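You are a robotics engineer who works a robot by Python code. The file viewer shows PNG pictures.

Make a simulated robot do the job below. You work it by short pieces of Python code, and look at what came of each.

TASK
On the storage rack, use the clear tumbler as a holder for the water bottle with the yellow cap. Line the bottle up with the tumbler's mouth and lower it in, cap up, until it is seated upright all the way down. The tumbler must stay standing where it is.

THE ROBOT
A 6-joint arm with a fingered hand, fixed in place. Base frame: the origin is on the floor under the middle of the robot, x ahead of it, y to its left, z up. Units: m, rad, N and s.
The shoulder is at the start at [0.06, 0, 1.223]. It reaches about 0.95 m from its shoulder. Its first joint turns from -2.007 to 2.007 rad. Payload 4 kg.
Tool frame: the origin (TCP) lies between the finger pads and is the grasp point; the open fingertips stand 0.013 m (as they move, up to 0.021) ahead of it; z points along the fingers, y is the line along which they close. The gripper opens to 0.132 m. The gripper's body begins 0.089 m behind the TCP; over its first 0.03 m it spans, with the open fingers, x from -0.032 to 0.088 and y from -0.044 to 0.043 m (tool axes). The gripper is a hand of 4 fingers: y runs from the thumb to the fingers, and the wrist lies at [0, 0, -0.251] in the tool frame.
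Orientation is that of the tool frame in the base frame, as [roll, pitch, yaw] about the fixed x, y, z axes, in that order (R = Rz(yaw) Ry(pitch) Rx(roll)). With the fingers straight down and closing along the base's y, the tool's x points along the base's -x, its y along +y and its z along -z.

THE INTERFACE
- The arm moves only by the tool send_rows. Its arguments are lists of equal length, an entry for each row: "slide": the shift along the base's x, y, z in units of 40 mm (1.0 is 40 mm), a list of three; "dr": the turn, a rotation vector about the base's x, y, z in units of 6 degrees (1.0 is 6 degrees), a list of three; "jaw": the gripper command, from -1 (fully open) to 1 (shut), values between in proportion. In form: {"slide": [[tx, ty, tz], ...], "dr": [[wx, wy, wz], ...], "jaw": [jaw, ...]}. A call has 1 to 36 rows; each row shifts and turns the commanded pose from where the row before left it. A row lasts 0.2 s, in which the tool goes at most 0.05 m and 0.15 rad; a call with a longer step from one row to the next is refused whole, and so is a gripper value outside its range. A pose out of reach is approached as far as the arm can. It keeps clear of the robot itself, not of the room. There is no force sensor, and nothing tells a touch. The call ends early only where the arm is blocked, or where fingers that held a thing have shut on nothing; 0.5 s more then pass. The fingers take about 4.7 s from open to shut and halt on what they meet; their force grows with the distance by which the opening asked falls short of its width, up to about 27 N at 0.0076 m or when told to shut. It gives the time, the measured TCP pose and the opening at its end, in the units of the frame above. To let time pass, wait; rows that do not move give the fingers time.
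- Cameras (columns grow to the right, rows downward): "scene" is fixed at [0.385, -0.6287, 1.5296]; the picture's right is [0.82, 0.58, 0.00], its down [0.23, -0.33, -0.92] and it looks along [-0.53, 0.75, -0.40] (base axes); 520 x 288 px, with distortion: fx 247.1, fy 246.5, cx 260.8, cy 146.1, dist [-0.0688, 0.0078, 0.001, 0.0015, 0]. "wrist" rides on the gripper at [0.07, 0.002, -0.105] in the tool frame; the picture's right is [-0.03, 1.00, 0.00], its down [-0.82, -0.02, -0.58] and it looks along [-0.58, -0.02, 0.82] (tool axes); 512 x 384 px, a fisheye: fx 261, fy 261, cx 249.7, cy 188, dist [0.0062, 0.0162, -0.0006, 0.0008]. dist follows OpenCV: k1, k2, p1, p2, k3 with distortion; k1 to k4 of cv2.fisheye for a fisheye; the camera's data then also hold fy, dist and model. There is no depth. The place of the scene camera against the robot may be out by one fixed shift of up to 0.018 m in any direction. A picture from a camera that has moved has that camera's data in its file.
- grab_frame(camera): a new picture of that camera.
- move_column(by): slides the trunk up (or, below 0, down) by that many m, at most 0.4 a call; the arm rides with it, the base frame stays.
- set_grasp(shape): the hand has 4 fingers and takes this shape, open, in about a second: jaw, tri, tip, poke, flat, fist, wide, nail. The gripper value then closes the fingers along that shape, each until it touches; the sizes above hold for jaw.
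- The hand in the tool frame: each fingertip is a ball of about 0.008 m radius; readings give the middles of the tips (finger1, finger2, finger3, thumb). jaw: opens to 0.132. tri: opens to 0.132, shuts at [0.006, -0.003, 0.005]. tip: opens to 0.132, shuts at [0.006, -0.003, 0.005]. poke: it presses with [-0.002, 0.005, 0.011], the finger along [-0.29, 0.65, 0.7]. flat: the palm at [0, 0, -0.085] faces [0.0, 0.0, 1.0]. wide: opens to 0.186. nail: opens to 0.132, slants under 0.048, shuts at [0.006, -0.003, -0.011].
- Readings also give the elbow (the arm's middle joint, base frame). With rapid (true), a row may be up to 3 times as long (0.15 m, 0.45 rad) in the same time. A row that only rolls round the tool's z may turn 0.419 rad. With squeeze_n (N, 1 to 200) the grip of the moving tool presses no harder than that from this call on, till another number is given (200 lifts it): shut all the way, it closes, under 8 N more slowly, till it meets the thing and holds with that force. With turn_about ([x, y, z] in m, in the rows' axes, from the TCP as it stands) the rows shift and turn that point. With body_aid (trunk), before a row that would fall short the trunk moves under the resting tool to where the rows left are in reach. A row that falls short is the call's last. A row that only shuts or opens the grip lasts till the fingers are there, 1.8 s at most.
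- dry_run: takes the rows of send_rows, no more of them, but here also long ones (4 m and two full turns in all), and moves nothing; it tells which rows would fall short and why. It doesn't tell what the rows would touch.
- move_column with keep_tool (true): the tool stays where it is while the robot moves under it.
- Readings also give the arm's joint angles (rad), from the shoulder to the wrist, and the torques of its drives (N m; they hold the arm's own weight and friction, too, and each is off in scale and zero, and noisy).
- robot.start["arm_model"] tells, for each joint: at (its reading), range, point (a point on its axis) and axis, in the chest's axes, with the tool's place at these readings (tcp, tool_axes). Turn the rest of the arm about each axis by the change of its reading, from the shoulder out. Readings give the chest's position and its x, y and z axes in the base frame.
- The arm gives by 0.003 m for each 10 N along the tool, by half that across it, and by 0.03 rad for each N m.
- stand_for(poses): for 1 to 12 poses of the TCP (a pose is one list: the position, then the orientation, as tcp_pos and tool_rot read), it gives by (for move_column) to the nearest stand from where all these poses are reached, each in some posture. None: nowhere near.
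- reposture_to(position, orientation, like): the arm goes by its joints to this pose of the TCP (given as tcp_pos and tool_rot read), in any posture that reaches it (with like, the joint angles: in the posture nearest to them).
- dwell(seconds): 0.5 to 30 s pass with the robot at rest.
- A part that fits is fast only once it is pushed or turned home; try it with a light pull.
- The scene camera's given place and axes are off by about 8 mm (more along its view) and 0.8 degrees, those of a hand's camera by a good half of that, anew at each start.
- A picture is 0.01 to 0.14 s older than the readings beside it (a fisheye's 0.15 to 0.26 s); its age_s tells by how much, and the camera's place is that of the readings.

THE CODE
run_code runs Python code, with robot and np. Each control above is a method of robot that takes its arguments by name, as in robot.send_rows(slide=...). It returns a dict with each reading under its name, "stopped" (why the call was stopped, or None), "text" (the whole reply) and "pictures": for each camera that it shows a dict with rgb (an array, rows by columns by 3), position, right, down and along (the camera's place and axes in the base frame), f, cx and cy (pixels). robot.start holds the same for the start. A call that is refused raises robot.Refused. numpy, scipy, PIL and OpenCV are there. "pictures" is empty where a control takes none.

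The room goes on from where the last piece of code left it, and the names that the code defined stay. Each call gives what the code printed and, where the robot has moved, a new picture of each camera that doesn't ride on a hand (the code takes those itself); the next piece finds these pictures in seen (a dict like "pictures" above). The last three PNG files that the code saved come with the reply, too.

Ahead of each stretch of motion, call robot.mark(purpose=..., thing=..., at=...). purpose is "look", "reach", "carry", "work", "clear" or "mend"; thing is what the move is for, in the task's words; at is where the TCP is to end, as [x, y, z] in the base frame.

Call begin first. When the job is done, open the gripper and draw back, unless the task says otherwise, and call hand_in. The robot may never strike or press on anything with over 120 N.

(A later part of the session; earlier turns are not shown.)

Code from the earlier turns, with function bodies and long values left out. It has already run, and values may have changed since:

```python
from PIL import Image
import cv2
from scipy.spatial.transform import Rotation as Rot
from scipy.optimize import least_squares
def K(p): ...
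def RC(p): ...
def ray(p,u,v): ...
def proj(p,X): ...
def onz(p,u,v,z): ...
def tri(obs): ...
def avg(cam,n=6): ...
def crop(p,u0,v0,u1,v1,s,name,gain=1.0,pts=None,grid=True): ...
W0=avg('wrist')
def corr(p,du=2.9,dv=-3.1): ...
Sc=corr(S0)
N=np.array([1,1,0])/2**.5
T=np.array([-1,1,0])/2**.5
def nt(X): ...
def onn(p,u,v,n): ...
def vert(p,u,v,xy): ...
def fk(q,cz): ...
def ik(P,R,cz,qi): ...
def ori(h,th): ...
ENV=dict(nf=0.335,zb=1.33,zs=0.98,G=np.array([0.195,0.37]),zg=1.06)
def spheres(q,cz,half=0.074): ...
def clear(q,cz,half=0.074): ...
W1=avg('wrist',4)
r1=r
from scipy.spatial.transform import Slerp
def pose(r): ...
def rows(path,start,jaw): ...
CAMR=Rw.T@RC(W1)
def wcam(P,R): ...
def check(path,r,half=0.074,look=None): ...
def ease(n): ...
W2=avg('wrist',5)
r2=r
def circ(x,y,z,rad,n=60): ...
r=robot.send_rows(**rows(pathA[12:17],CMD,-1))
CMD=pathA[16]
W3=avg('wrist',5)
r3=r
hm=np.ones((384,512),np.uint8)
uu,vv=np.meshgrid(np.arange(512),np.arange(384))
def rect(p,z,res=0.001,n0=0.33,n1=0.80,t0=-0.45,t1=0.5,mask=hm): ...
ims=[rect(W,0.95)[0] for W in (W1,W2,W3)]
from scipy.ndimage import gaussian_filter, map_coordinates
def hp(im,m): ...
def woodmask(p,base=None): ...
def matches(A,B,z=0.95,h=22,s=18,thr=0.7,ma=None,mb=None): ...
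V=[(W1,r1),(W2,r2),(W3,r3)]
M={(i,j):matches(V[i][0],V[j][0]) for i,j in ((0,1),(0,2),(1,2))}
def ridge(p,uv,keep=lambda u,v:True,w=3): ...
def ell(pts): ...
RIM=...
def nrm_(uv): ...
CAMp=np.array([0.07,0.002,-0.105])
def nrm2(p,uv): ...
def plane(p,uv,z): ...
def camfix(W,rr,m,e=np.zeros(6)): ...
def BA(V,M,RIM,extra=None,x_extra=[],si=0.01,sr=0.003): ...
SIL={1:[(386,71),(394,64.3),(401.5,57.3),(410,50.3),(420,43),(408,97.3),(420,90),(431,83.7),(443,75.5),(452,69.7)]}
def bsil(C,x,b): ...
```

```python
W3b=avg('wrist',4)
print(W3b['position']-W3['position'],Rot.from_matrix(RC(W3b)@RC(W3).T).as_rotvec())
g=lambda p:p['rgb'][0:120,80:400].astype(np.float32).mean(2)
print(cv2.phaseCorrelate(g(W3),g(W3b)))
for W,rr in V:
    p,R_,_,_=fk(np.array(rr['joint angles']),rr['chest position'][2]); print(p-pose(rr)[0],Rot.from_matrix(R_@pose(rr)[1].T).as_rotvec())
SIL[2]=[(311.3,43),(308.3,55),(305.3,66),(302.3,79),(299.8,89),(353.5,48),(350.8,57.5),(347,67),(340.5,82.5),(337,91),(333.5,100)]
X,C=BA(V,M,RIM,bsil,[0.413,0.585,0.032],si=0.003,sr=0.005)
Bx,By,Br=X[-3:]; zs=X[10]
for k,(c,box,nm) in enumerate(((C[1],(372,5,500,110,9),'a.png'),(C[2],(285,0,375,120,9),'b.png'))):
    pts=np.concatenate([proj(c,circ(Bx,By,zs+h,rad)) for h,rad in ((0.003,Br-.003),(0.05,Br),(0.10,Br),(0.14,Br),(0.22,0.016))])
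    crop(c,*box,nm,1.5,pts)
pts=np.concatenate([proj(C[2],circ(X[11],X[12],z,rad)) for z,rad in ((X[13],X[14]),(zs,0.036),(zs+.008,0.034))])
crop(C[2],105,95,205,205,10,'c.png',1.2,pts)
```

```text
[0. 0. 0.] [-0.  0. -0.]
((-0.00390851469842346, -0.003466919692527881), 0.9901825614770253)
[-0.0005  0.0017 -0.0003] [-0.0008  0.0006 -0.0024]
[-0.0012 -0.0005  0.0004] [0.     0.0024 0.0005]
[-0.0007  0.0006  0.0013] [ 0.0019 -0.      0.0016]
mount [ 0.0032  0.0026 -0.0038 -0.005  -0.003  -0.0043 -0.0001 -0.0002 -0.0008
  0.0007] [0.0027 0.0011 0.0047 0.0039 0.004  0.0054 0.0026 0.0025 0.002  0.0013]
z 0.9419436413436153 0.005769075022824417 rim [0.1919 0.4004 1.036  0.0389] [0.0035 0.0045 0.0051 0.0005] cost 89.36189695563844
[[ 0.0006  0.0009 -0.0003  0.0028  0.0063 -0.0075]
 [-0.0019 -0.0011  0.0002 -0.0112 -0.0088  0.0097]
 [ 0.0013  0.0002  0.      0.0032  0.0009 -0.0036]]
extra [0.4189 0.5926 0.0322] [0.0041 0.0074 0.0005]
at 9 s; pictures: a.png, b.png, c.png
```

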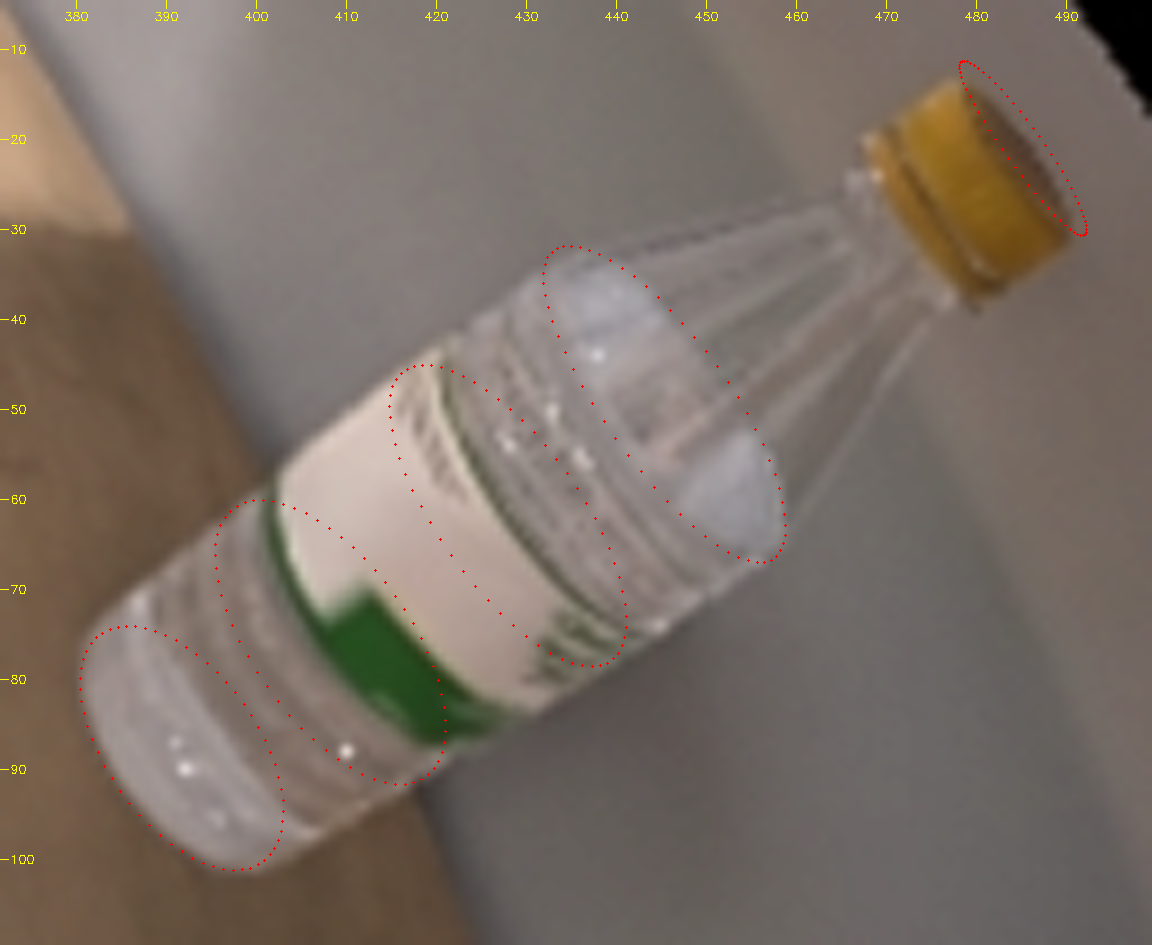

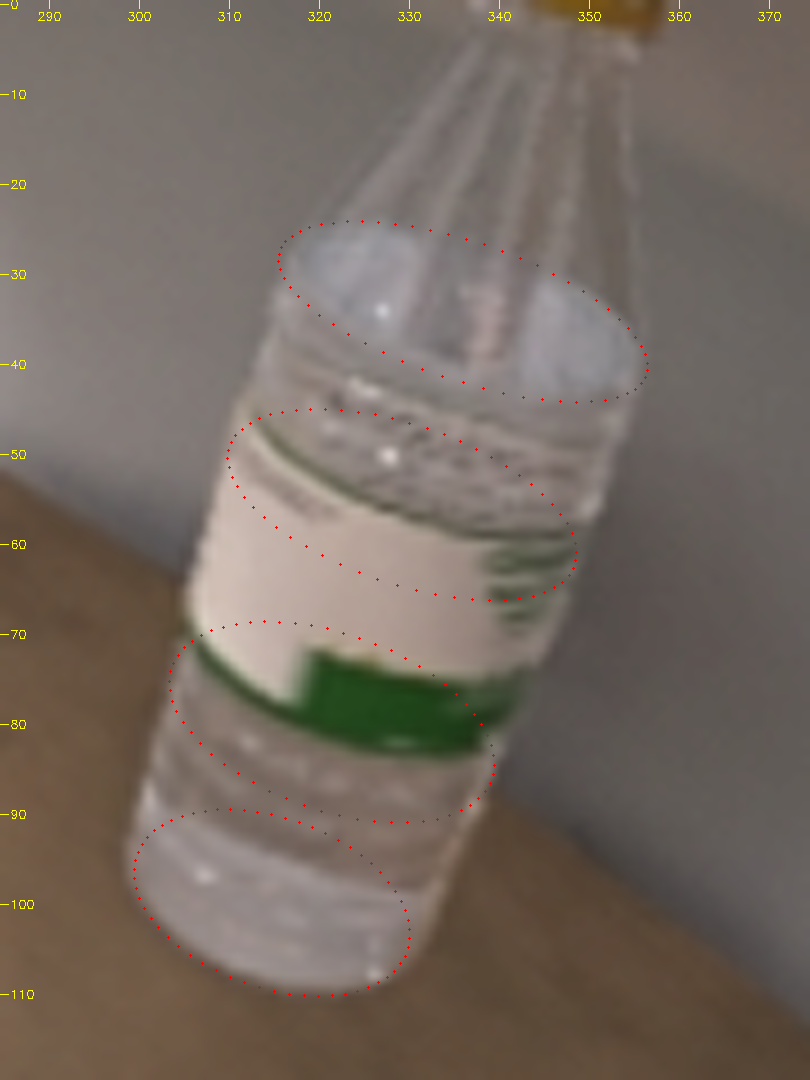

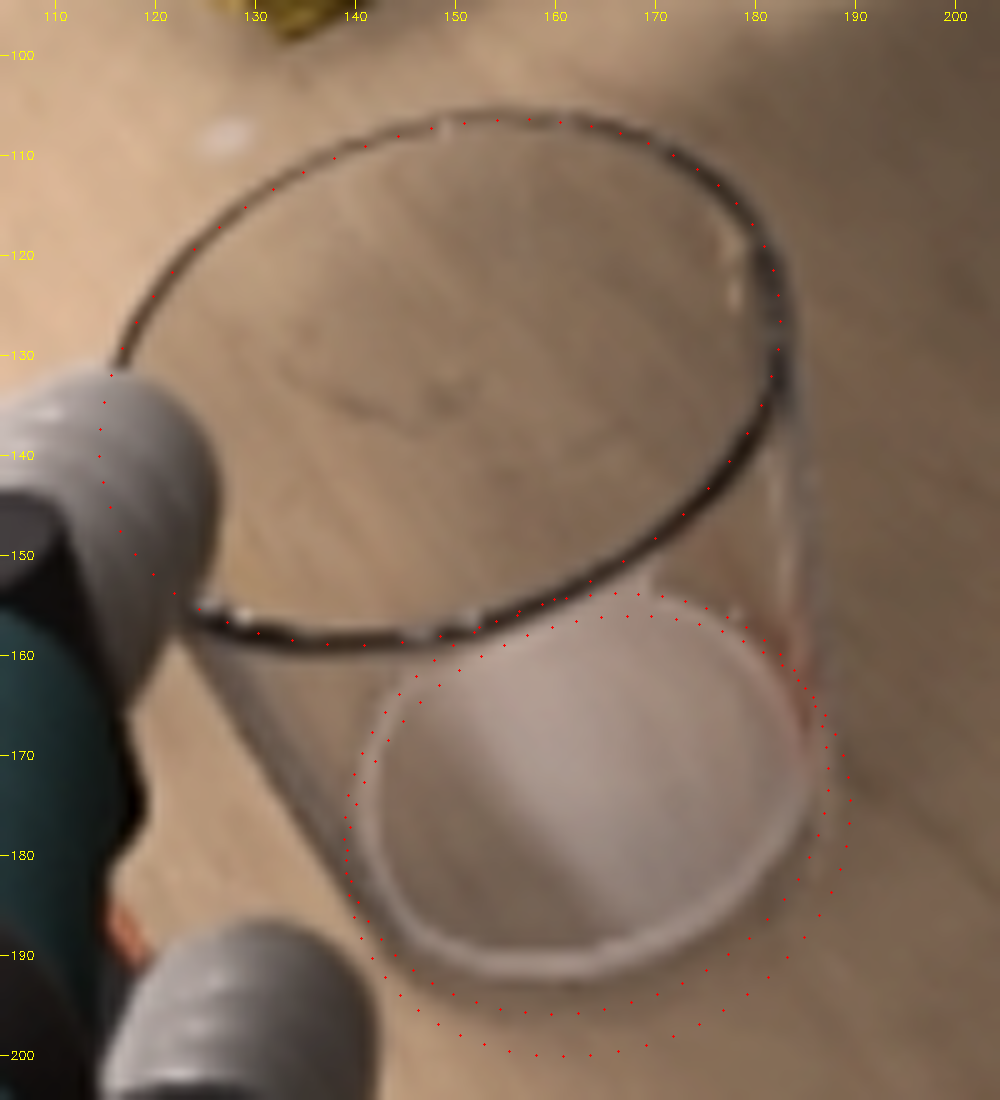

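```python
ENV.update(nf=0.35,zb=1.32,zs=0.95,G=np.array([0.19,0.405]),zg=1.04)
def bez(pts,s):
    pts=[np.array(p,float) for p in pts]
    while len(pts)>1: pts=[a*(1-s)+b*s for a,b in zip(pts[:-1],pts[1:])]
    return pts[0]
def mk(start,mids,Pe,Re,n):
    sl=Slerp([0,1],Rot.from_matrix([start[1],Re])); return [(bez([start[0],*mids,Pe],s),sl(min(s,1)).as_matrix()) for s in ease(n)]
Rg=ori(74,15); hd=np.array([np.cos(np.radians(74)),np.sin(np.radians(74)),0])
Pg=np.array([Bx,By,zs+0.12]); Ppre=Pg-0.095*hd+[0,0,0.012]
pathB=mk(CMD,[[0.355,0.36,1.125]],Ppre,Rg,13)
check(pathB+[(Pg,Rg)],r)
a=rows(pathB,CMD,np.linspace(-1,-0.55,14)[1:])
print(robot.dry_run(**a)['text'])
robot.mark(purpose='reach',thing='water bottle with the yellow cap',at=Pg.tolist())
r=robot.send_rows(**a); print(r['text']); CMD=pathB[-1]
fr=[robot.grab_frame(camera='wrist')['pictures']['wrist'] for _ in range(3)]
W4=avg('wrist',5); S4=avg('scene',4); r4=r
print([cv2.phaseCorrelate(g(f),g(W4))[0] for f in fr])
print(pose(r)[0]-CMD[0],Rot.from_matrix(pose(r)[1]@CMD[1].T).as_rotvec())
c=camfix(W4,r4,X[:10])
pts=np.concatenate([proj(c,circ(Bx,By,zs+h,rad)) for h,rad in ((0.003,Br-.003),(0.06,Br),(0.11,Br),(0.14,Br),(0.218,0.015))])
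crop(W4,0,0,512,384,3,'a.png',1.2,pts,grid=False)
```

```text
0 [0.304 0.294 1.134] [-0.25 -0.2   2.1   1.24  1.23 -0.32] 0.000 {'beam': (0.052, 'cam'), 'shelf': (0.145, 'fing'), 'tumb': (0.095, 'fing')} 
1 [0.31  0.304 1.132] [-0.28 -0.19  2.1   1.26  1.18 -0.32] 0.000 {'beam': (0.055, 'cam'), 'shelf': (0.144, 'fing'), 'tumb': (0.088, 'fing')} 
2 [0.318 0.316 1.13 ] [-0.32 -0.17  2.1   1.3   1.12 -0.32] 0.000 {'beam': (0.058, 'cam'), 'shelf': (0.142, 'fing'), 'tumb': (0.08, 'fing')} 
3 [0.327 0.331 1.127] [-0.37 -0.15  2.1   1.34  1.06 -0.32] 0.000 {'beam': (0.062, 'cam'), 'shelf': (0.139, 'fing'), 'tumb': (0.072, 'fing')} 
4 [0.336 0.348 1.123] [-0.42 -0.12  2.1   1.4   0.98 -0.34] 0.000 {'beam': (0.063, 'wrist'), 'shelf': (0.136, 'fing'), 'tumb': (0.064, 'fing')} 
5 [0.346 0.367 1.118] [-0.47 -0.09  2.1   1.46  0.91 -0.36] 0.000 {'beam': (0.067, 'wrist'), 'shelf': (0.131, 'fing'), 'tumb': (0.059, 'fing')} 
6 [0.355 0.388 1.112] [-0.53 -0.05  2.09  1.54  0.84 -0.4 ] 0.000 {'beam': (0.073, 'wrist'), 'shelf': (0.126, 'fing'), 'tumb': (0.057, 'fing')} 
7 [0.363 0.409 1.105] [-0.58 -0.01  2.08  1.63  0.77 -0.45] 0.000 {'beam': (0.074, 'fore'), 'shelf': (0.12, 'fing'), 'tumb': (0.06, 'fing')} 
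8 [0.371 0.431 1.098] [-0.64  0.04  2.07  1.73  0.71 -0.51] 0.000 {'beam': (0.073, 'fore'), 'shelf': (0.114, 'fing'), 'tumb': (0.068, 'fing')} 
9 [0.378 0.452 1.091] [-0.69  0.08  2.05  1.84  0.66 -0.57] 0.000 {'beam': (0.071, 'fore'), 'shelf': (0.107, 'fing'), 'tumb': (0.08, 'fing')} 
10 [0.384 0.471 1.085] [-0.73  0.12  2.03  1.94  0.62 -0.64] 0.000 {'beam': (0.069, 'fore'), 'shelf': (0.101, 'fing'), 'tumb': (0.088, 'fing')} 
11 [0.389 0.488 1.079] [-0.76  0.16  2.01  2.03  0.59 -0.7 ] 0.000 {'beam': (0.065, 'fore'), 'shelf': (0.096, 'fing'), 'tumb': (0.096, 'fing')} 
12 [0.393 0.501 1.074] [-0.79  0.19  1.99  2.1   0.57 -0.75] 0.000 {'beam': (0.064, 'fore'), 'shelf': (0.092, 'fing'), 'tumb': (0.099, 'fing')} 
13 [0.419 0.593 1.062] [-0.89  0.4   1.71  2.12  0.46 -0.71] 0.000 {'beam': (0.046, 'fore'), 'shelf': (0.08, 'fing'), 'tumb': (0.098, 'wrist')} 
every row is in reach
fingertips at the last pose, as now bent (base frame): [[0.467, 0.492, 1.089], [0.464, 0.483, 1.054], [0.322, 0.524, 1.055], [0.324, 0.533, 1.089]]
clock: 12.5
tcp_pos: [0.3918, 0.5025, 1.0735]
tool_rot: [-3.127, -1.31, 1.28]
gripper_width: 0.1008
shape: jaw
fingertips: [[0.0177, 0.0596, 0.0052], [-0.0177, 0.059, 0.0042], [-0.0182, -0.0593, 0.0048], [0.018, -0.0588, 0.005]]
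joint angles: [-0.789, 0.194, 0.0, 1.991, 2.103, 0.572, -0.749]
joint torques: [0.15, -13.53, 0.32, -5.84, 0.59, 0.84, 0.0]
elbow: [0.1371, 0.0806, 1.2779]
joints allow a turn about the tool's z of: [3.665, -2.269]
trunk travel left (down, up): [-0.61, 0.38]
chest position: [-0.0006, 0.0002, 0.9048]
chest axes: [[1.0, 0.0, 0.0001], [0.0, 1.0, 0.0001], [-0.0001, -0.0001, 1.0]]
[(1.6216144246072872e-05, -0.024217872023307052), (-0.014271705514005362, 0.0015663461155597247), (0.006473723505592943, -0.012602830155287847)]
[-0.0009  0.0012 -0.0004] [0.002  0.0033 0.0026]
at 13 s; pictures: scene, a.png
```

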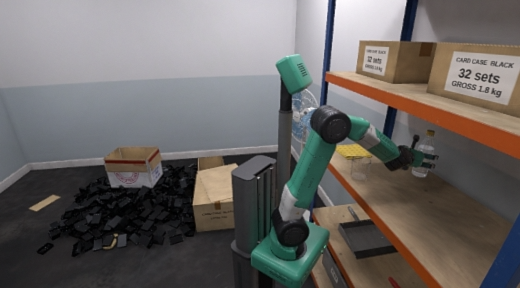

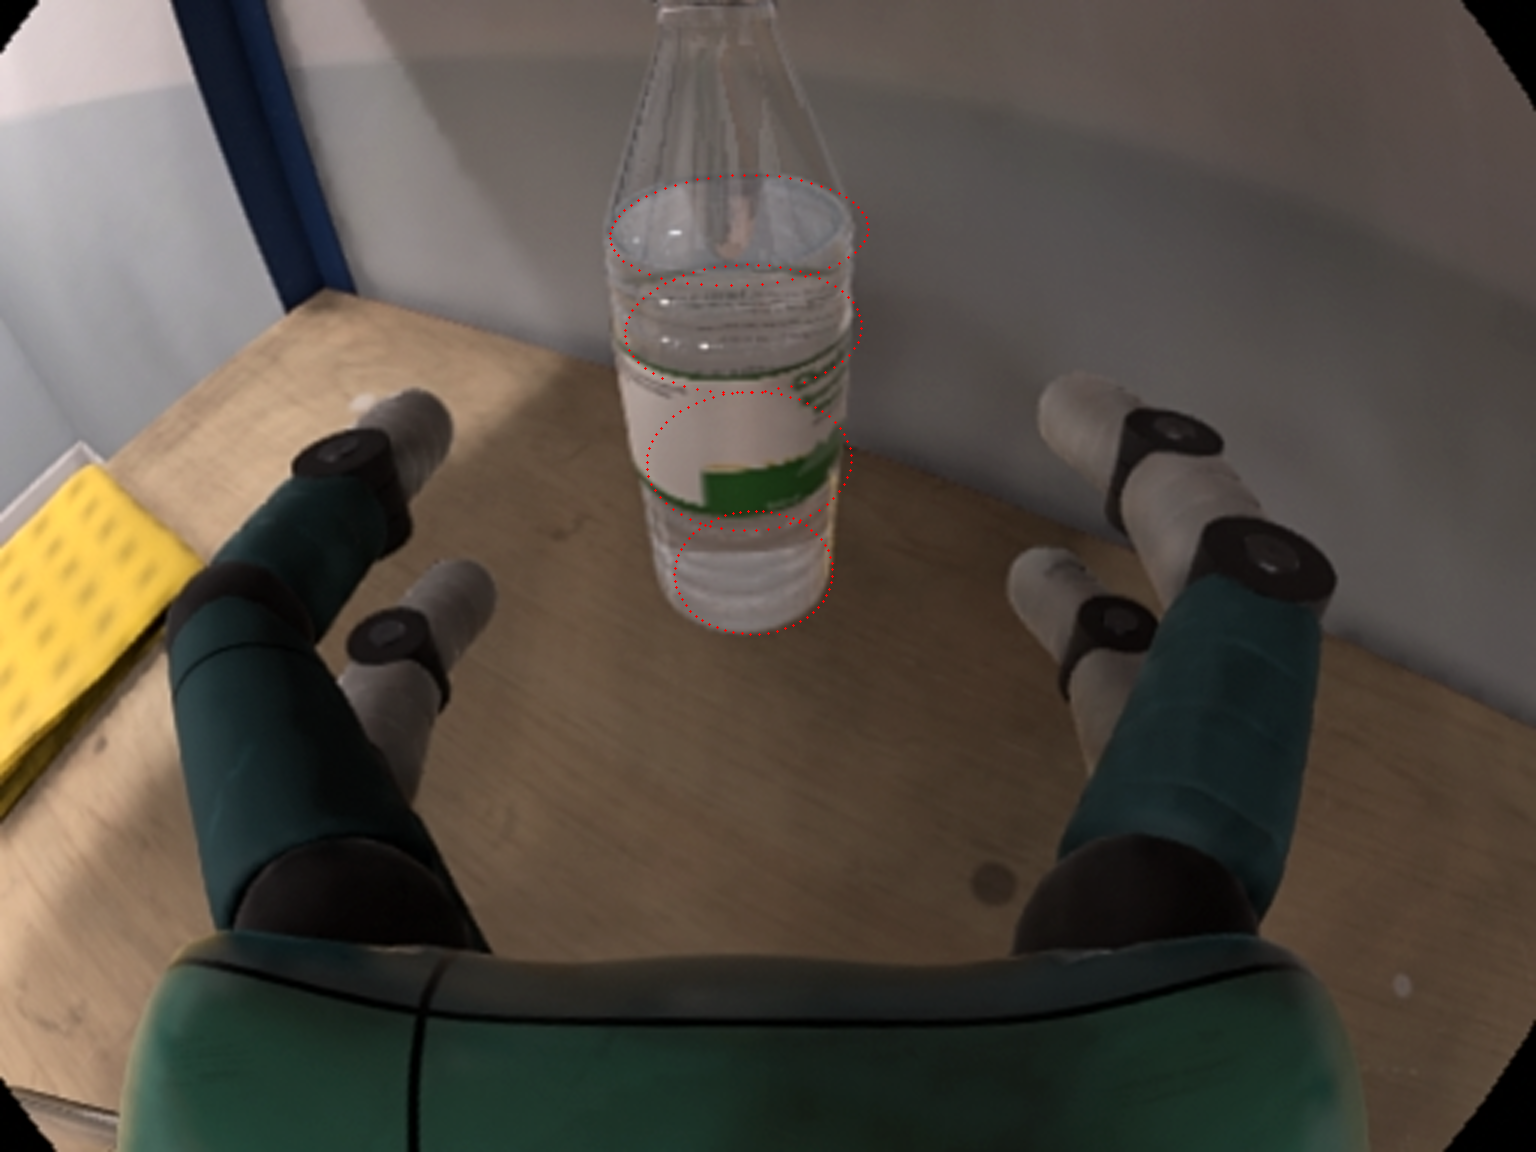

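```python
hm2=hm.copy()
cv2.fillPoly(hm2,[np.round(np.array([(200,940),(150,620),(290,440),(410,375),(470,420),(420,540),(510,570),(450,720),(420,810),(500,950)])/3).astype(np.int32),np.round(np.array([(1000,950),(1070,760),(995,580),(1030,535),(1095,540),(1025,400),(1080,360),(1230,420),(1350,560),(1270,940)])/3).astype(np.int32)],0)
V=[(W1,r1),(W2,r2),(W3,r3),(W4,r4)]
def woodmask(p,base=None):
    rgb=cv2.GaussianBlur(p['rgb'],(0,0),1).astype(float)+1; a=rgb[...,0]/rgb[...,2]
    m=((a>1.3)&(a<2.0)).astype(np.uint8)*(hm if base is None else base)
    for x,y,rad,zt in OBJ:
        X_=np.r_[circ(x,y,0.942,rad),circ(x,y,zt,rad)]
        if ((X_-p['position'])@p['along']).min()>0: cv2.fillConvexPoly(m,cv2.convexHull(proj(p,X_).astype(np.int32)),0)
    return m
OBJ=[(0.19,0.405,0.05,1.04),(0.416,0.59,0.042,1.16)]
for i in range(3): M[(i,3)]=matches(V[i][0],W4,z=0.942,mb=hm2)
print({k:len(v) for k,v in M.items()})
crop(W4,190,50,300,220,6,'a.png',1.5)
SIL[3]=[(202.5,86),(204,108),(206.5,130),(209.7,150),(214,172),(217.5,188),(284.3,85),(283.5,108),(282.3,130),(280.7,150),(278,175),(276.5,187)]
BR={2:[(141.3,175),(143,183),(148,189),(159,191),(170,188.5),(180,181),(184.5,172),(182,163),(175,156.5),(145,165)]}
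def ext(C,x,b):
    o=[bsil(C,x,b)]
    for i,uv in BR.items(): o.append((np.linalg.norm(plane(C[i],uv,x[10]+b[3])[:,:2]-x[11:13],axis=1)-b[4])/0.001)
    return np.concatenate(o)
X,C=BA(V,M,RIM,ext,[0.416,0.59,0.032,0.008,0.032],si=0.003,sr=0.005)
Bx,By,Br=X[-5:-2]; zs=X[10]
pts=np.concatenate([proj(C[3],circ(Bx,By,zs+h,rad)) for h,rad in ((0.003,Br-.003),(0.06,Br),(0.11,Br),(0.135,Br))])
crop(W4,190,50,300,220,6,'b.png',1.5,pts)
P_,R_=pose(r4); c=camfix(W4,r4,X[:10])
tp=np.array(r4['fingertips'])@R_.T+P_
def sph(c,p,rad):
    d=p-c['position']; d/=np.linalg.norm(d); a=np.cross(d,[0,0,1.]); a/=np.linalg.norm(a); b=np.cross(d,a); t=np.linspace(0,6.28,40)[:,None]; return proj(c,p+rad*(a*np.cos(t)+b*np.sin(t)))
crop(W4,90,110,420,240,4,'c.png',1.6,np.concatenate([sph(c,p,0.008) for p in tp]),grid=False)
```

```text
{(0, 1): 135, (0, 2): 184, (1, 2): 241, (0, 3): 28, (1, 3): 31, (2, 3): 66}
mount [ 0.0033  0.0035 -0.0037 -0.0073 -0.0021 -0.0094 -0.0017 -0.0008  0.0008
  0.0007] [0.0025 0.0009 0.0045 0.0035 0.0034 0.0043 0.0022 0.0023 0.0018 0.0011]
z 0.9451572416273524 0.003921536636255458 rim [0.1921 0.3969 1.0377 0.0385] [0.0032 0.0028 0.004  0.0003] cost 108.45308396799916
[[ 0.0007  0.0012 -0.0005  0.0019  0.0043 -0.0074]
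 [-0.0018 -0.0014  0.0002 -0.0122 -0.0081  0.0116]
 [ 0.001   0.0002  0.0005  0.0029  0.0021 -0.0006]
 [ 0.0002  0.     -0.0002  0.0005 -0.0025 -0.0049]]
extra [0.4167 0.5907 0.0321 0.0111 0.0295] [0.0034 0.0034 0.0003 0.0016 0.0004]
at 13 s; pictures: a.png, b.png, c.png
```

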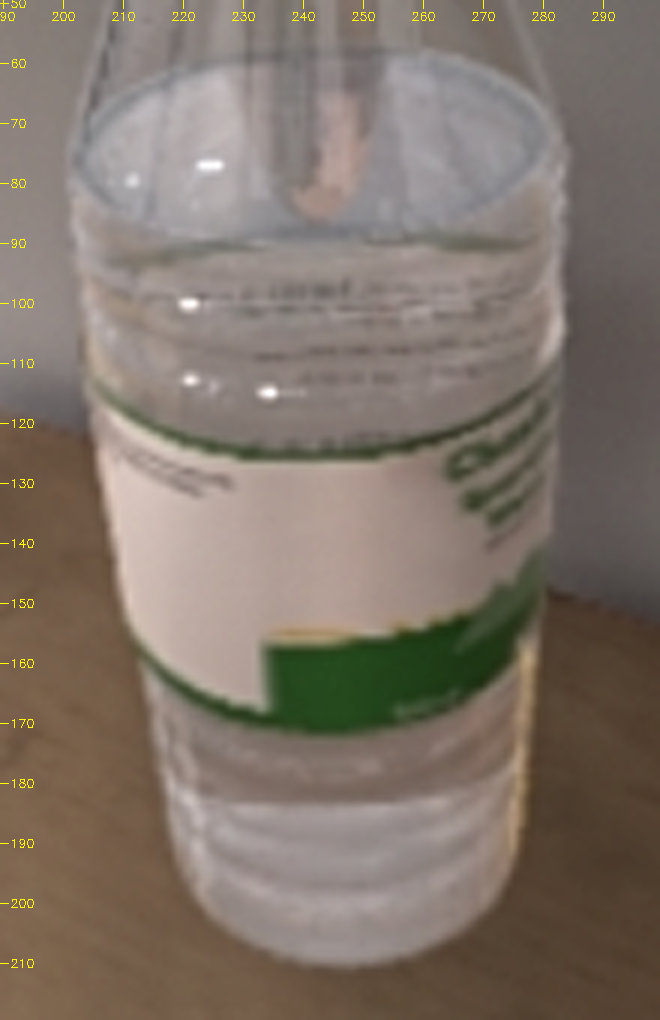

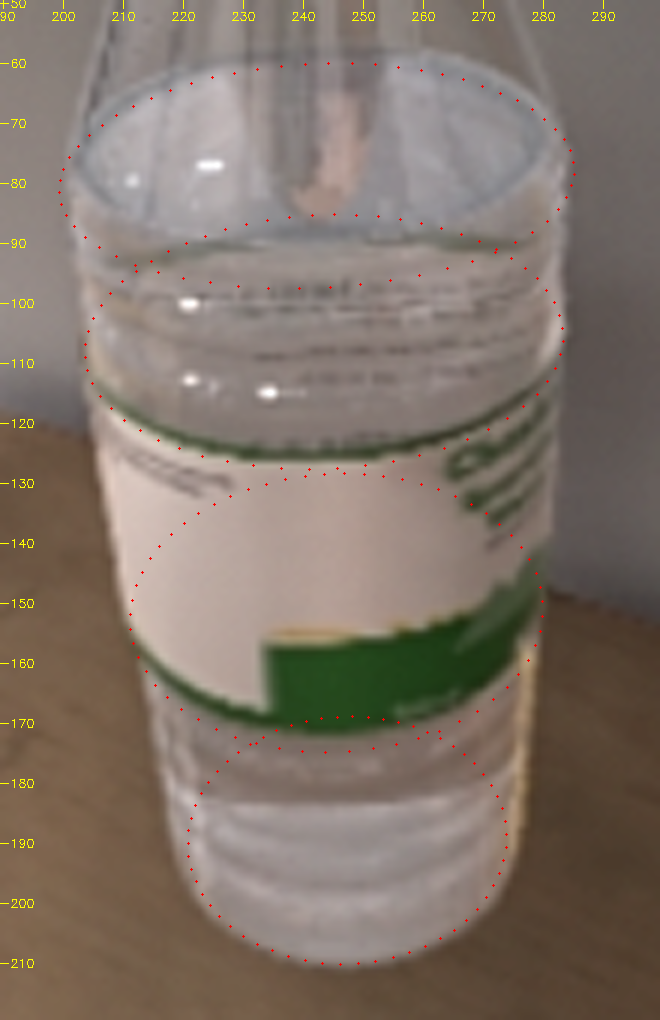

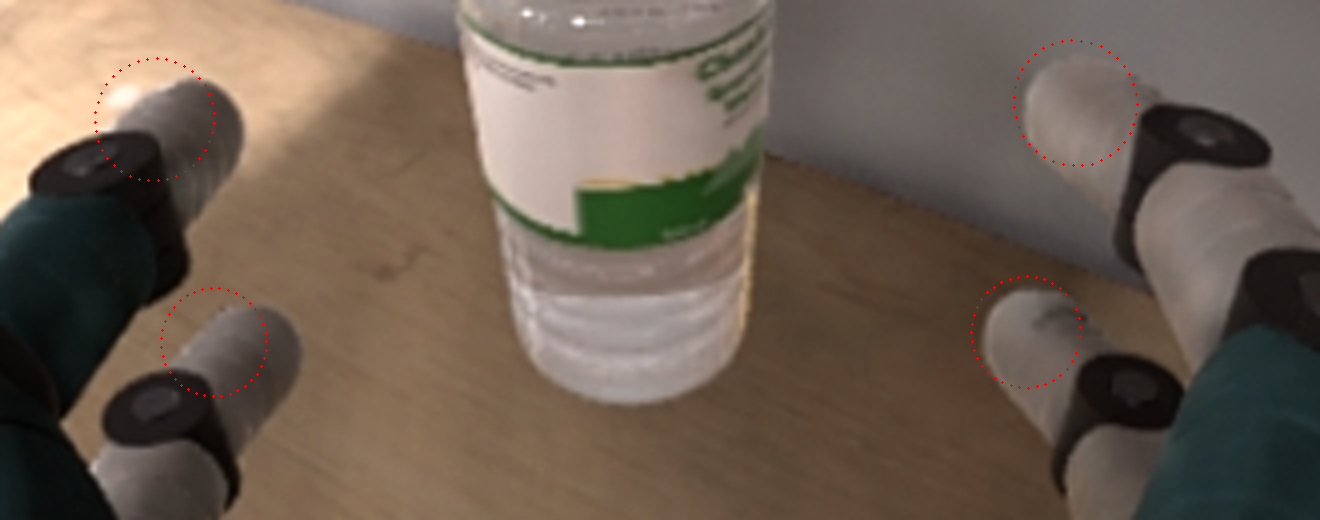

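```python
TIPS={3:[(359,136.5),(347.8,194),(153,197.8),(137.5,142)],2:[(384.7,138),(371,194),(130.3,199),(113.7,144.7)]}
CAMR=Rot.from_matrix([pose(rr)[1].T@RC(W) for W,rr in V]).mean().as_matrix()
def toolcam(m):
    p=camfix(W1,r1,m); p['position']=CAMp+CAMR@m[:3]; p['right'],p['down'],p['along']=(CAMR@Rot.from_rotvec(m[3:6]).as_matrix()).T; return p
def ext2(C,x,b):
    o=[ext(C,x,b),b[5:7]/0.0012]; tc=toolcam(x[:10])
    for i,uv in TIPS.items():
        tp=np.array(V[i][1]['fingertips']); tp[:,1]-=np.sign(tp[:,1])*b[5]; tp[:,2]+=b[6]
        o.append((proj(tc,tp)-uv).ravel()/1.5)
    return np.concatenate(o)
X,C=BA(V,M,RIM,ext2,[0.416,0.59,0.032,0.008,0.032,0,0],si=0.003,sr=0.005)
Bx,By,Br=X[-7:-4]; zs=X[10]
tc=toolcam(X[:10])
def totool(c,Pw): return tc['position']+RC(tc)@RC(c).T@(np.array(Pw)-c['position'])
b_t=totool(C[3],[Bx,By,zs+0.117]); P_,R_=pose(r4)
print('bottle in tool',b_t,'via reading',P_+R_@b_t,'via cmd',CMD[0]+CMD[1]@b_t)
print('up in tool',totool(C[3],[Bx,By,zs+1.117])-b_t)
```

```text
mount [ 0.0011  0.0033 -0.0069 -0.0063 -0.0026 -0.0057 -0.002  -0.0002  0.0006
  0.0007] [0.0005 0.0006 0.0015 0.0033 0.0033 0.0028 0.0021 0.0023 0.0018 0.0011]
z 0.9473935846295389 0.002031844241031632 rim [0.1897 0.3958 1.0403 0.0386] [0.001  0.0017 0.002  0.0003] cost 113.88324396566631
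[[ 0.0004  0.0014 -0.0005  0.0013  0.0045 -0.0054]
 [-0.0019 -0.0013  0.0004 -0.0122 -0.0095  0.0131]
 [ 0.0009  0.      0.0004  0.0027  0.0002  0.0002]
 [ 0.0006 -0.0001 -0.0003 -0.0002 -0.0049 -0.0052]]
extra [ 0.4151  0.5898  0.0321  0.0115  0.0295  0.0012 -0.0001] [0.0014 0.0028 0.0003 0.0016 0.0004 0.0007 0.001 ]
bottle in tool [ 0.0152 -0.0046  0.09  ] via reading [0.4122 0.5912 1.065 ] via cmd [0.4134 0.5899 1.0654]
up in tool [ 0.966   0.0003 -0.2583]
at 13 s; pictures: none, as the robot has not moved
```

```python
Pg=np.array([0.4131,0.5902,1.0672])-0.002*hd
robot.mark(purpose='reach',thing='water bottle with the yellow cap',at=Pg.tolist())
pathC=mk(CMD,[Pg-0.045*hd],Pg,Rg,7)
r=robot.send_rows(**rows(pathC,CMD,-0.55)); print(r['text']); CMD=pathC[-1]
W5=avg('wrist',4); r5=r
print(pose(r)[0]-CMD[0],Rot.from_matrix(pose(r)[1]@CMD[1].T).as_rotvec())
c=camfix(W5,r5,X[:10],X[33:39])
pts=np.concatenate([proj(c,circ(Bx,By,zs+h,rad)) for h,rad in ((0.003,Br-.003),(0.064,Br),(0.112,Br),(0.135,Br))])
crop(W5,0,0,512,384,3,'a.png',1.4,pts,grid=False)
print(totool(c,[Bx,By,zs+0.119]))
```

```text
clock: 14.4
tcp_pos: [0.413, 0.5898, 1.0649]
tool_rot: [-3.128, -1.307, 1.279]
gripper_width: 0.1014
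shape: jaw
fingertips: [[0.0177, 0.0596, 0.0052], [-0.0177, 0.059, 0.0042], [-0.0182, -0.0593, 0.0048], [0.018, -0.0588, 0.005]]
joint angles: [-0.894, 0.382, 0.0, 1.726, 2.126, 0.459, -0.71]
joint torques: [0.07, -17.77, 0.31, -6.07, 0.51, 0.83, 0.0]
elbow: [0.1727, 0.1362, 1.2519]
joints allow a turn about the tool's z of: [3.665, -2.269]
trunk travel left (down, up): [-0.61, 0.38]
chest position: [-0.0005, 0.0003, 0.9048]
chest axes: [[1.0, 0.0, 0.0], [0.0, 1.0, 0.0], [0.0, 0.0, 1.0]]
[ 0.0005  0.0015 -0.0023] [-0.0009  0.004   0.0006]
[0.0013 0.0001 0.0003]
at 14 s; pictures: scene, a.png
```

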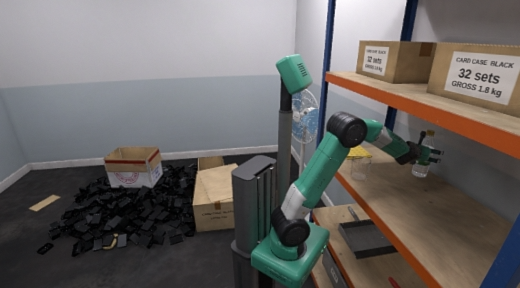

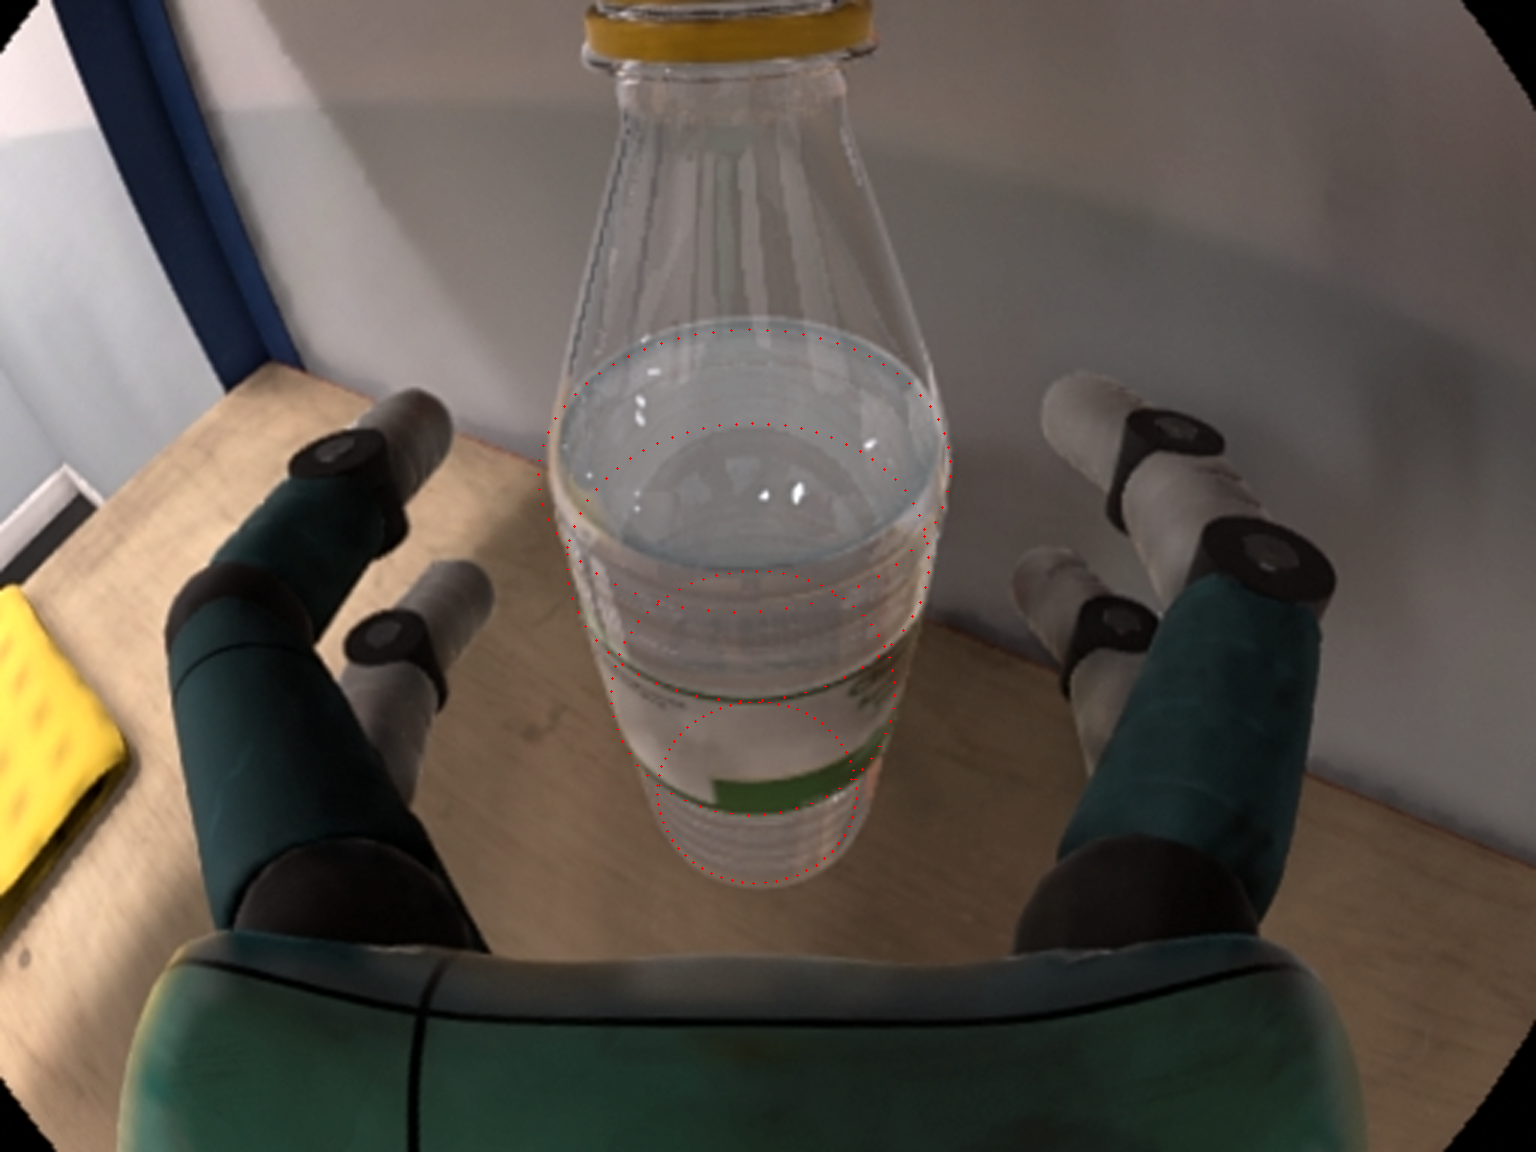

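```python
r=robot.send_rows(slide=[[0,0,0]],dr=[[0,0,0]],jaw=[1],squeeze_n=20); print(r['text'])
W6=avg('wrist',4); r6=r
crop(W6,0,0,512,384,3,'a.png',1.4,pts,grid=False)
```

```text
clock: 17.2
tcp_pos: [0.413, 0.5898, 1.0651]
tool_rot: [-3.128, -1.307, 1.279]
gripper_width: 0.0554
shape: jaw
fingertips: [[0.0179, 0.0297, 0.0039], [-0.0182, 0.0321, 0.0036], [-0.018, -0.0376, 0.0045], [0.0191, -0.0368, 0.0045]]
joint angles: [-0.894, 0.382, 0.0, 1.726, 2.124, 0.459, -0.709]
joint torques: [-0.66, -16.73, 0.35, -5.8, 0.36, 0.68, 0.06]
elbow: [0.1727, 0.1362, 1.2519]
joints allow a turn about the tool's z of: [3.665, -2.269]
trunk travel left (down, up): [-0.61, 0.38]
chest position: [-0.0005, 0.0002, 0.9048]
chest axes: [[1.0, 0.0, 0.0], [0.0, 1.0, 0.0001], [0.0, -0.0001, 1.0]]
at 17 s; pictures: scene, a.png
```

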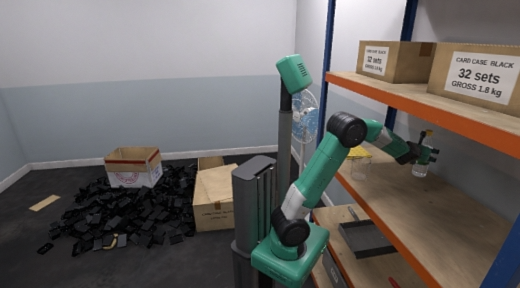

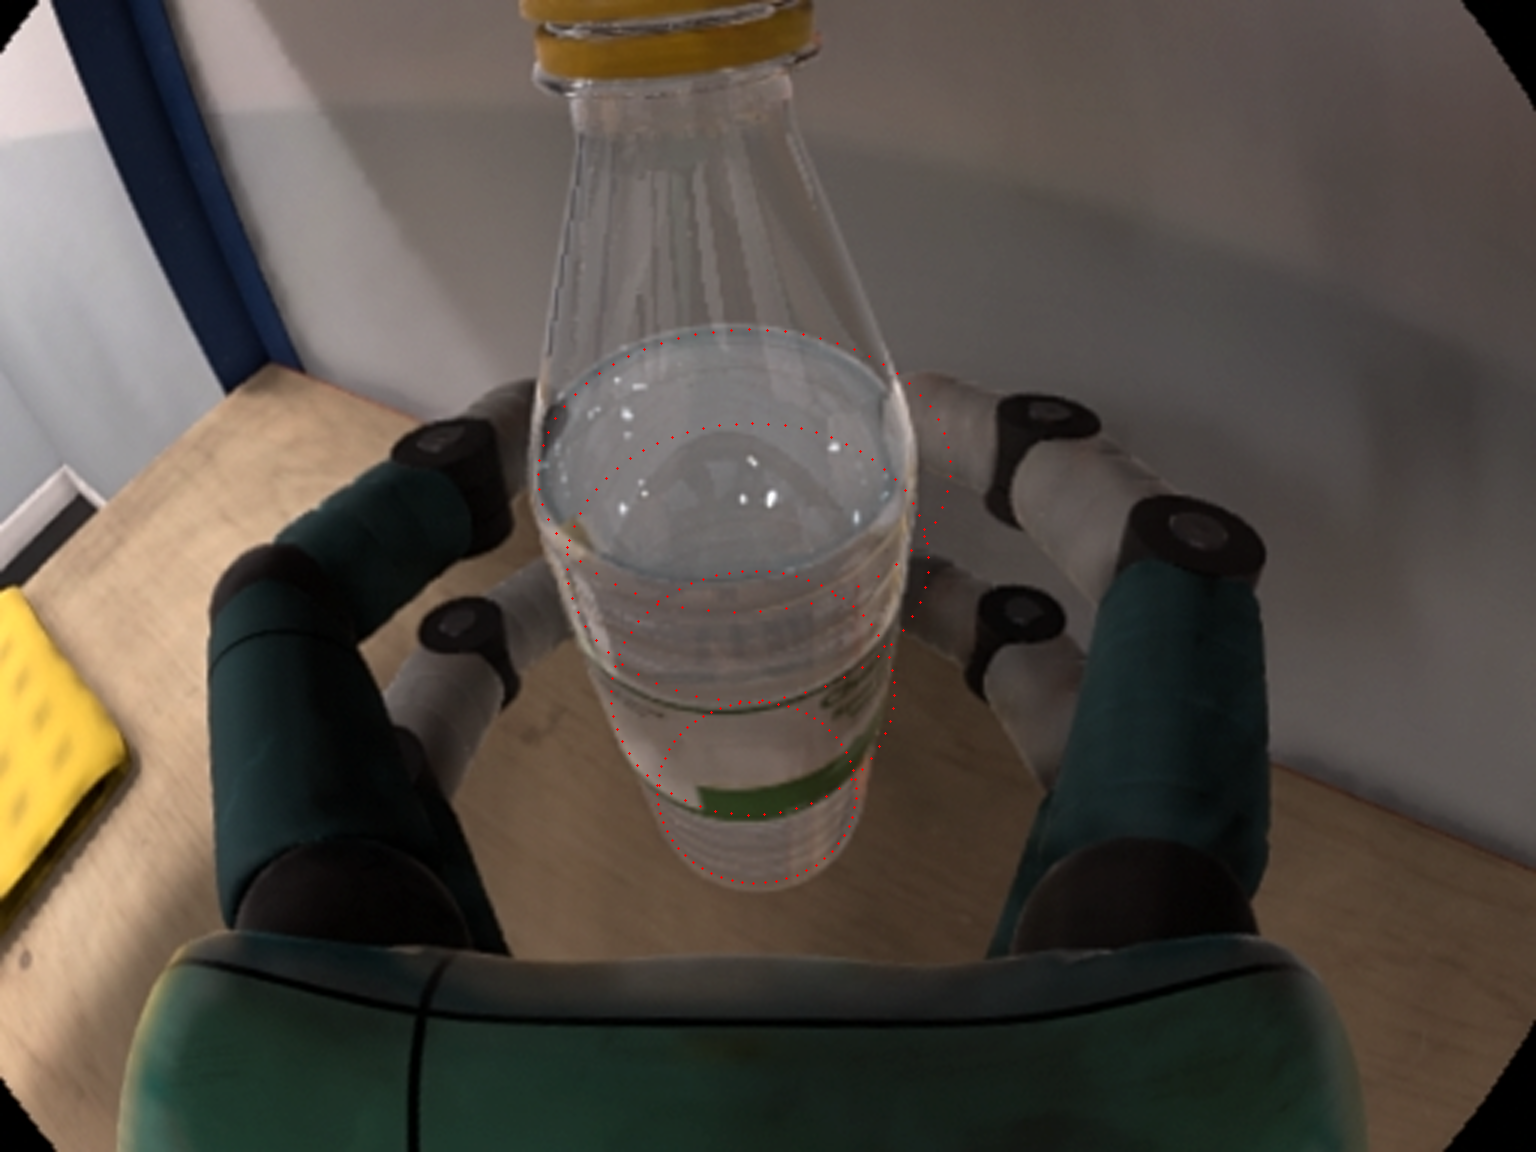

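```python
crop(W6,150,100,340,310,6,'a.png',1.6)
crop(W6,150,0,340,110,6,'b.png',1.6)
crop(W5,150,0,340,110,6,'c.png',1.6)
```

```text
at 17 s; pictures: a.png, b.png, c.png
```

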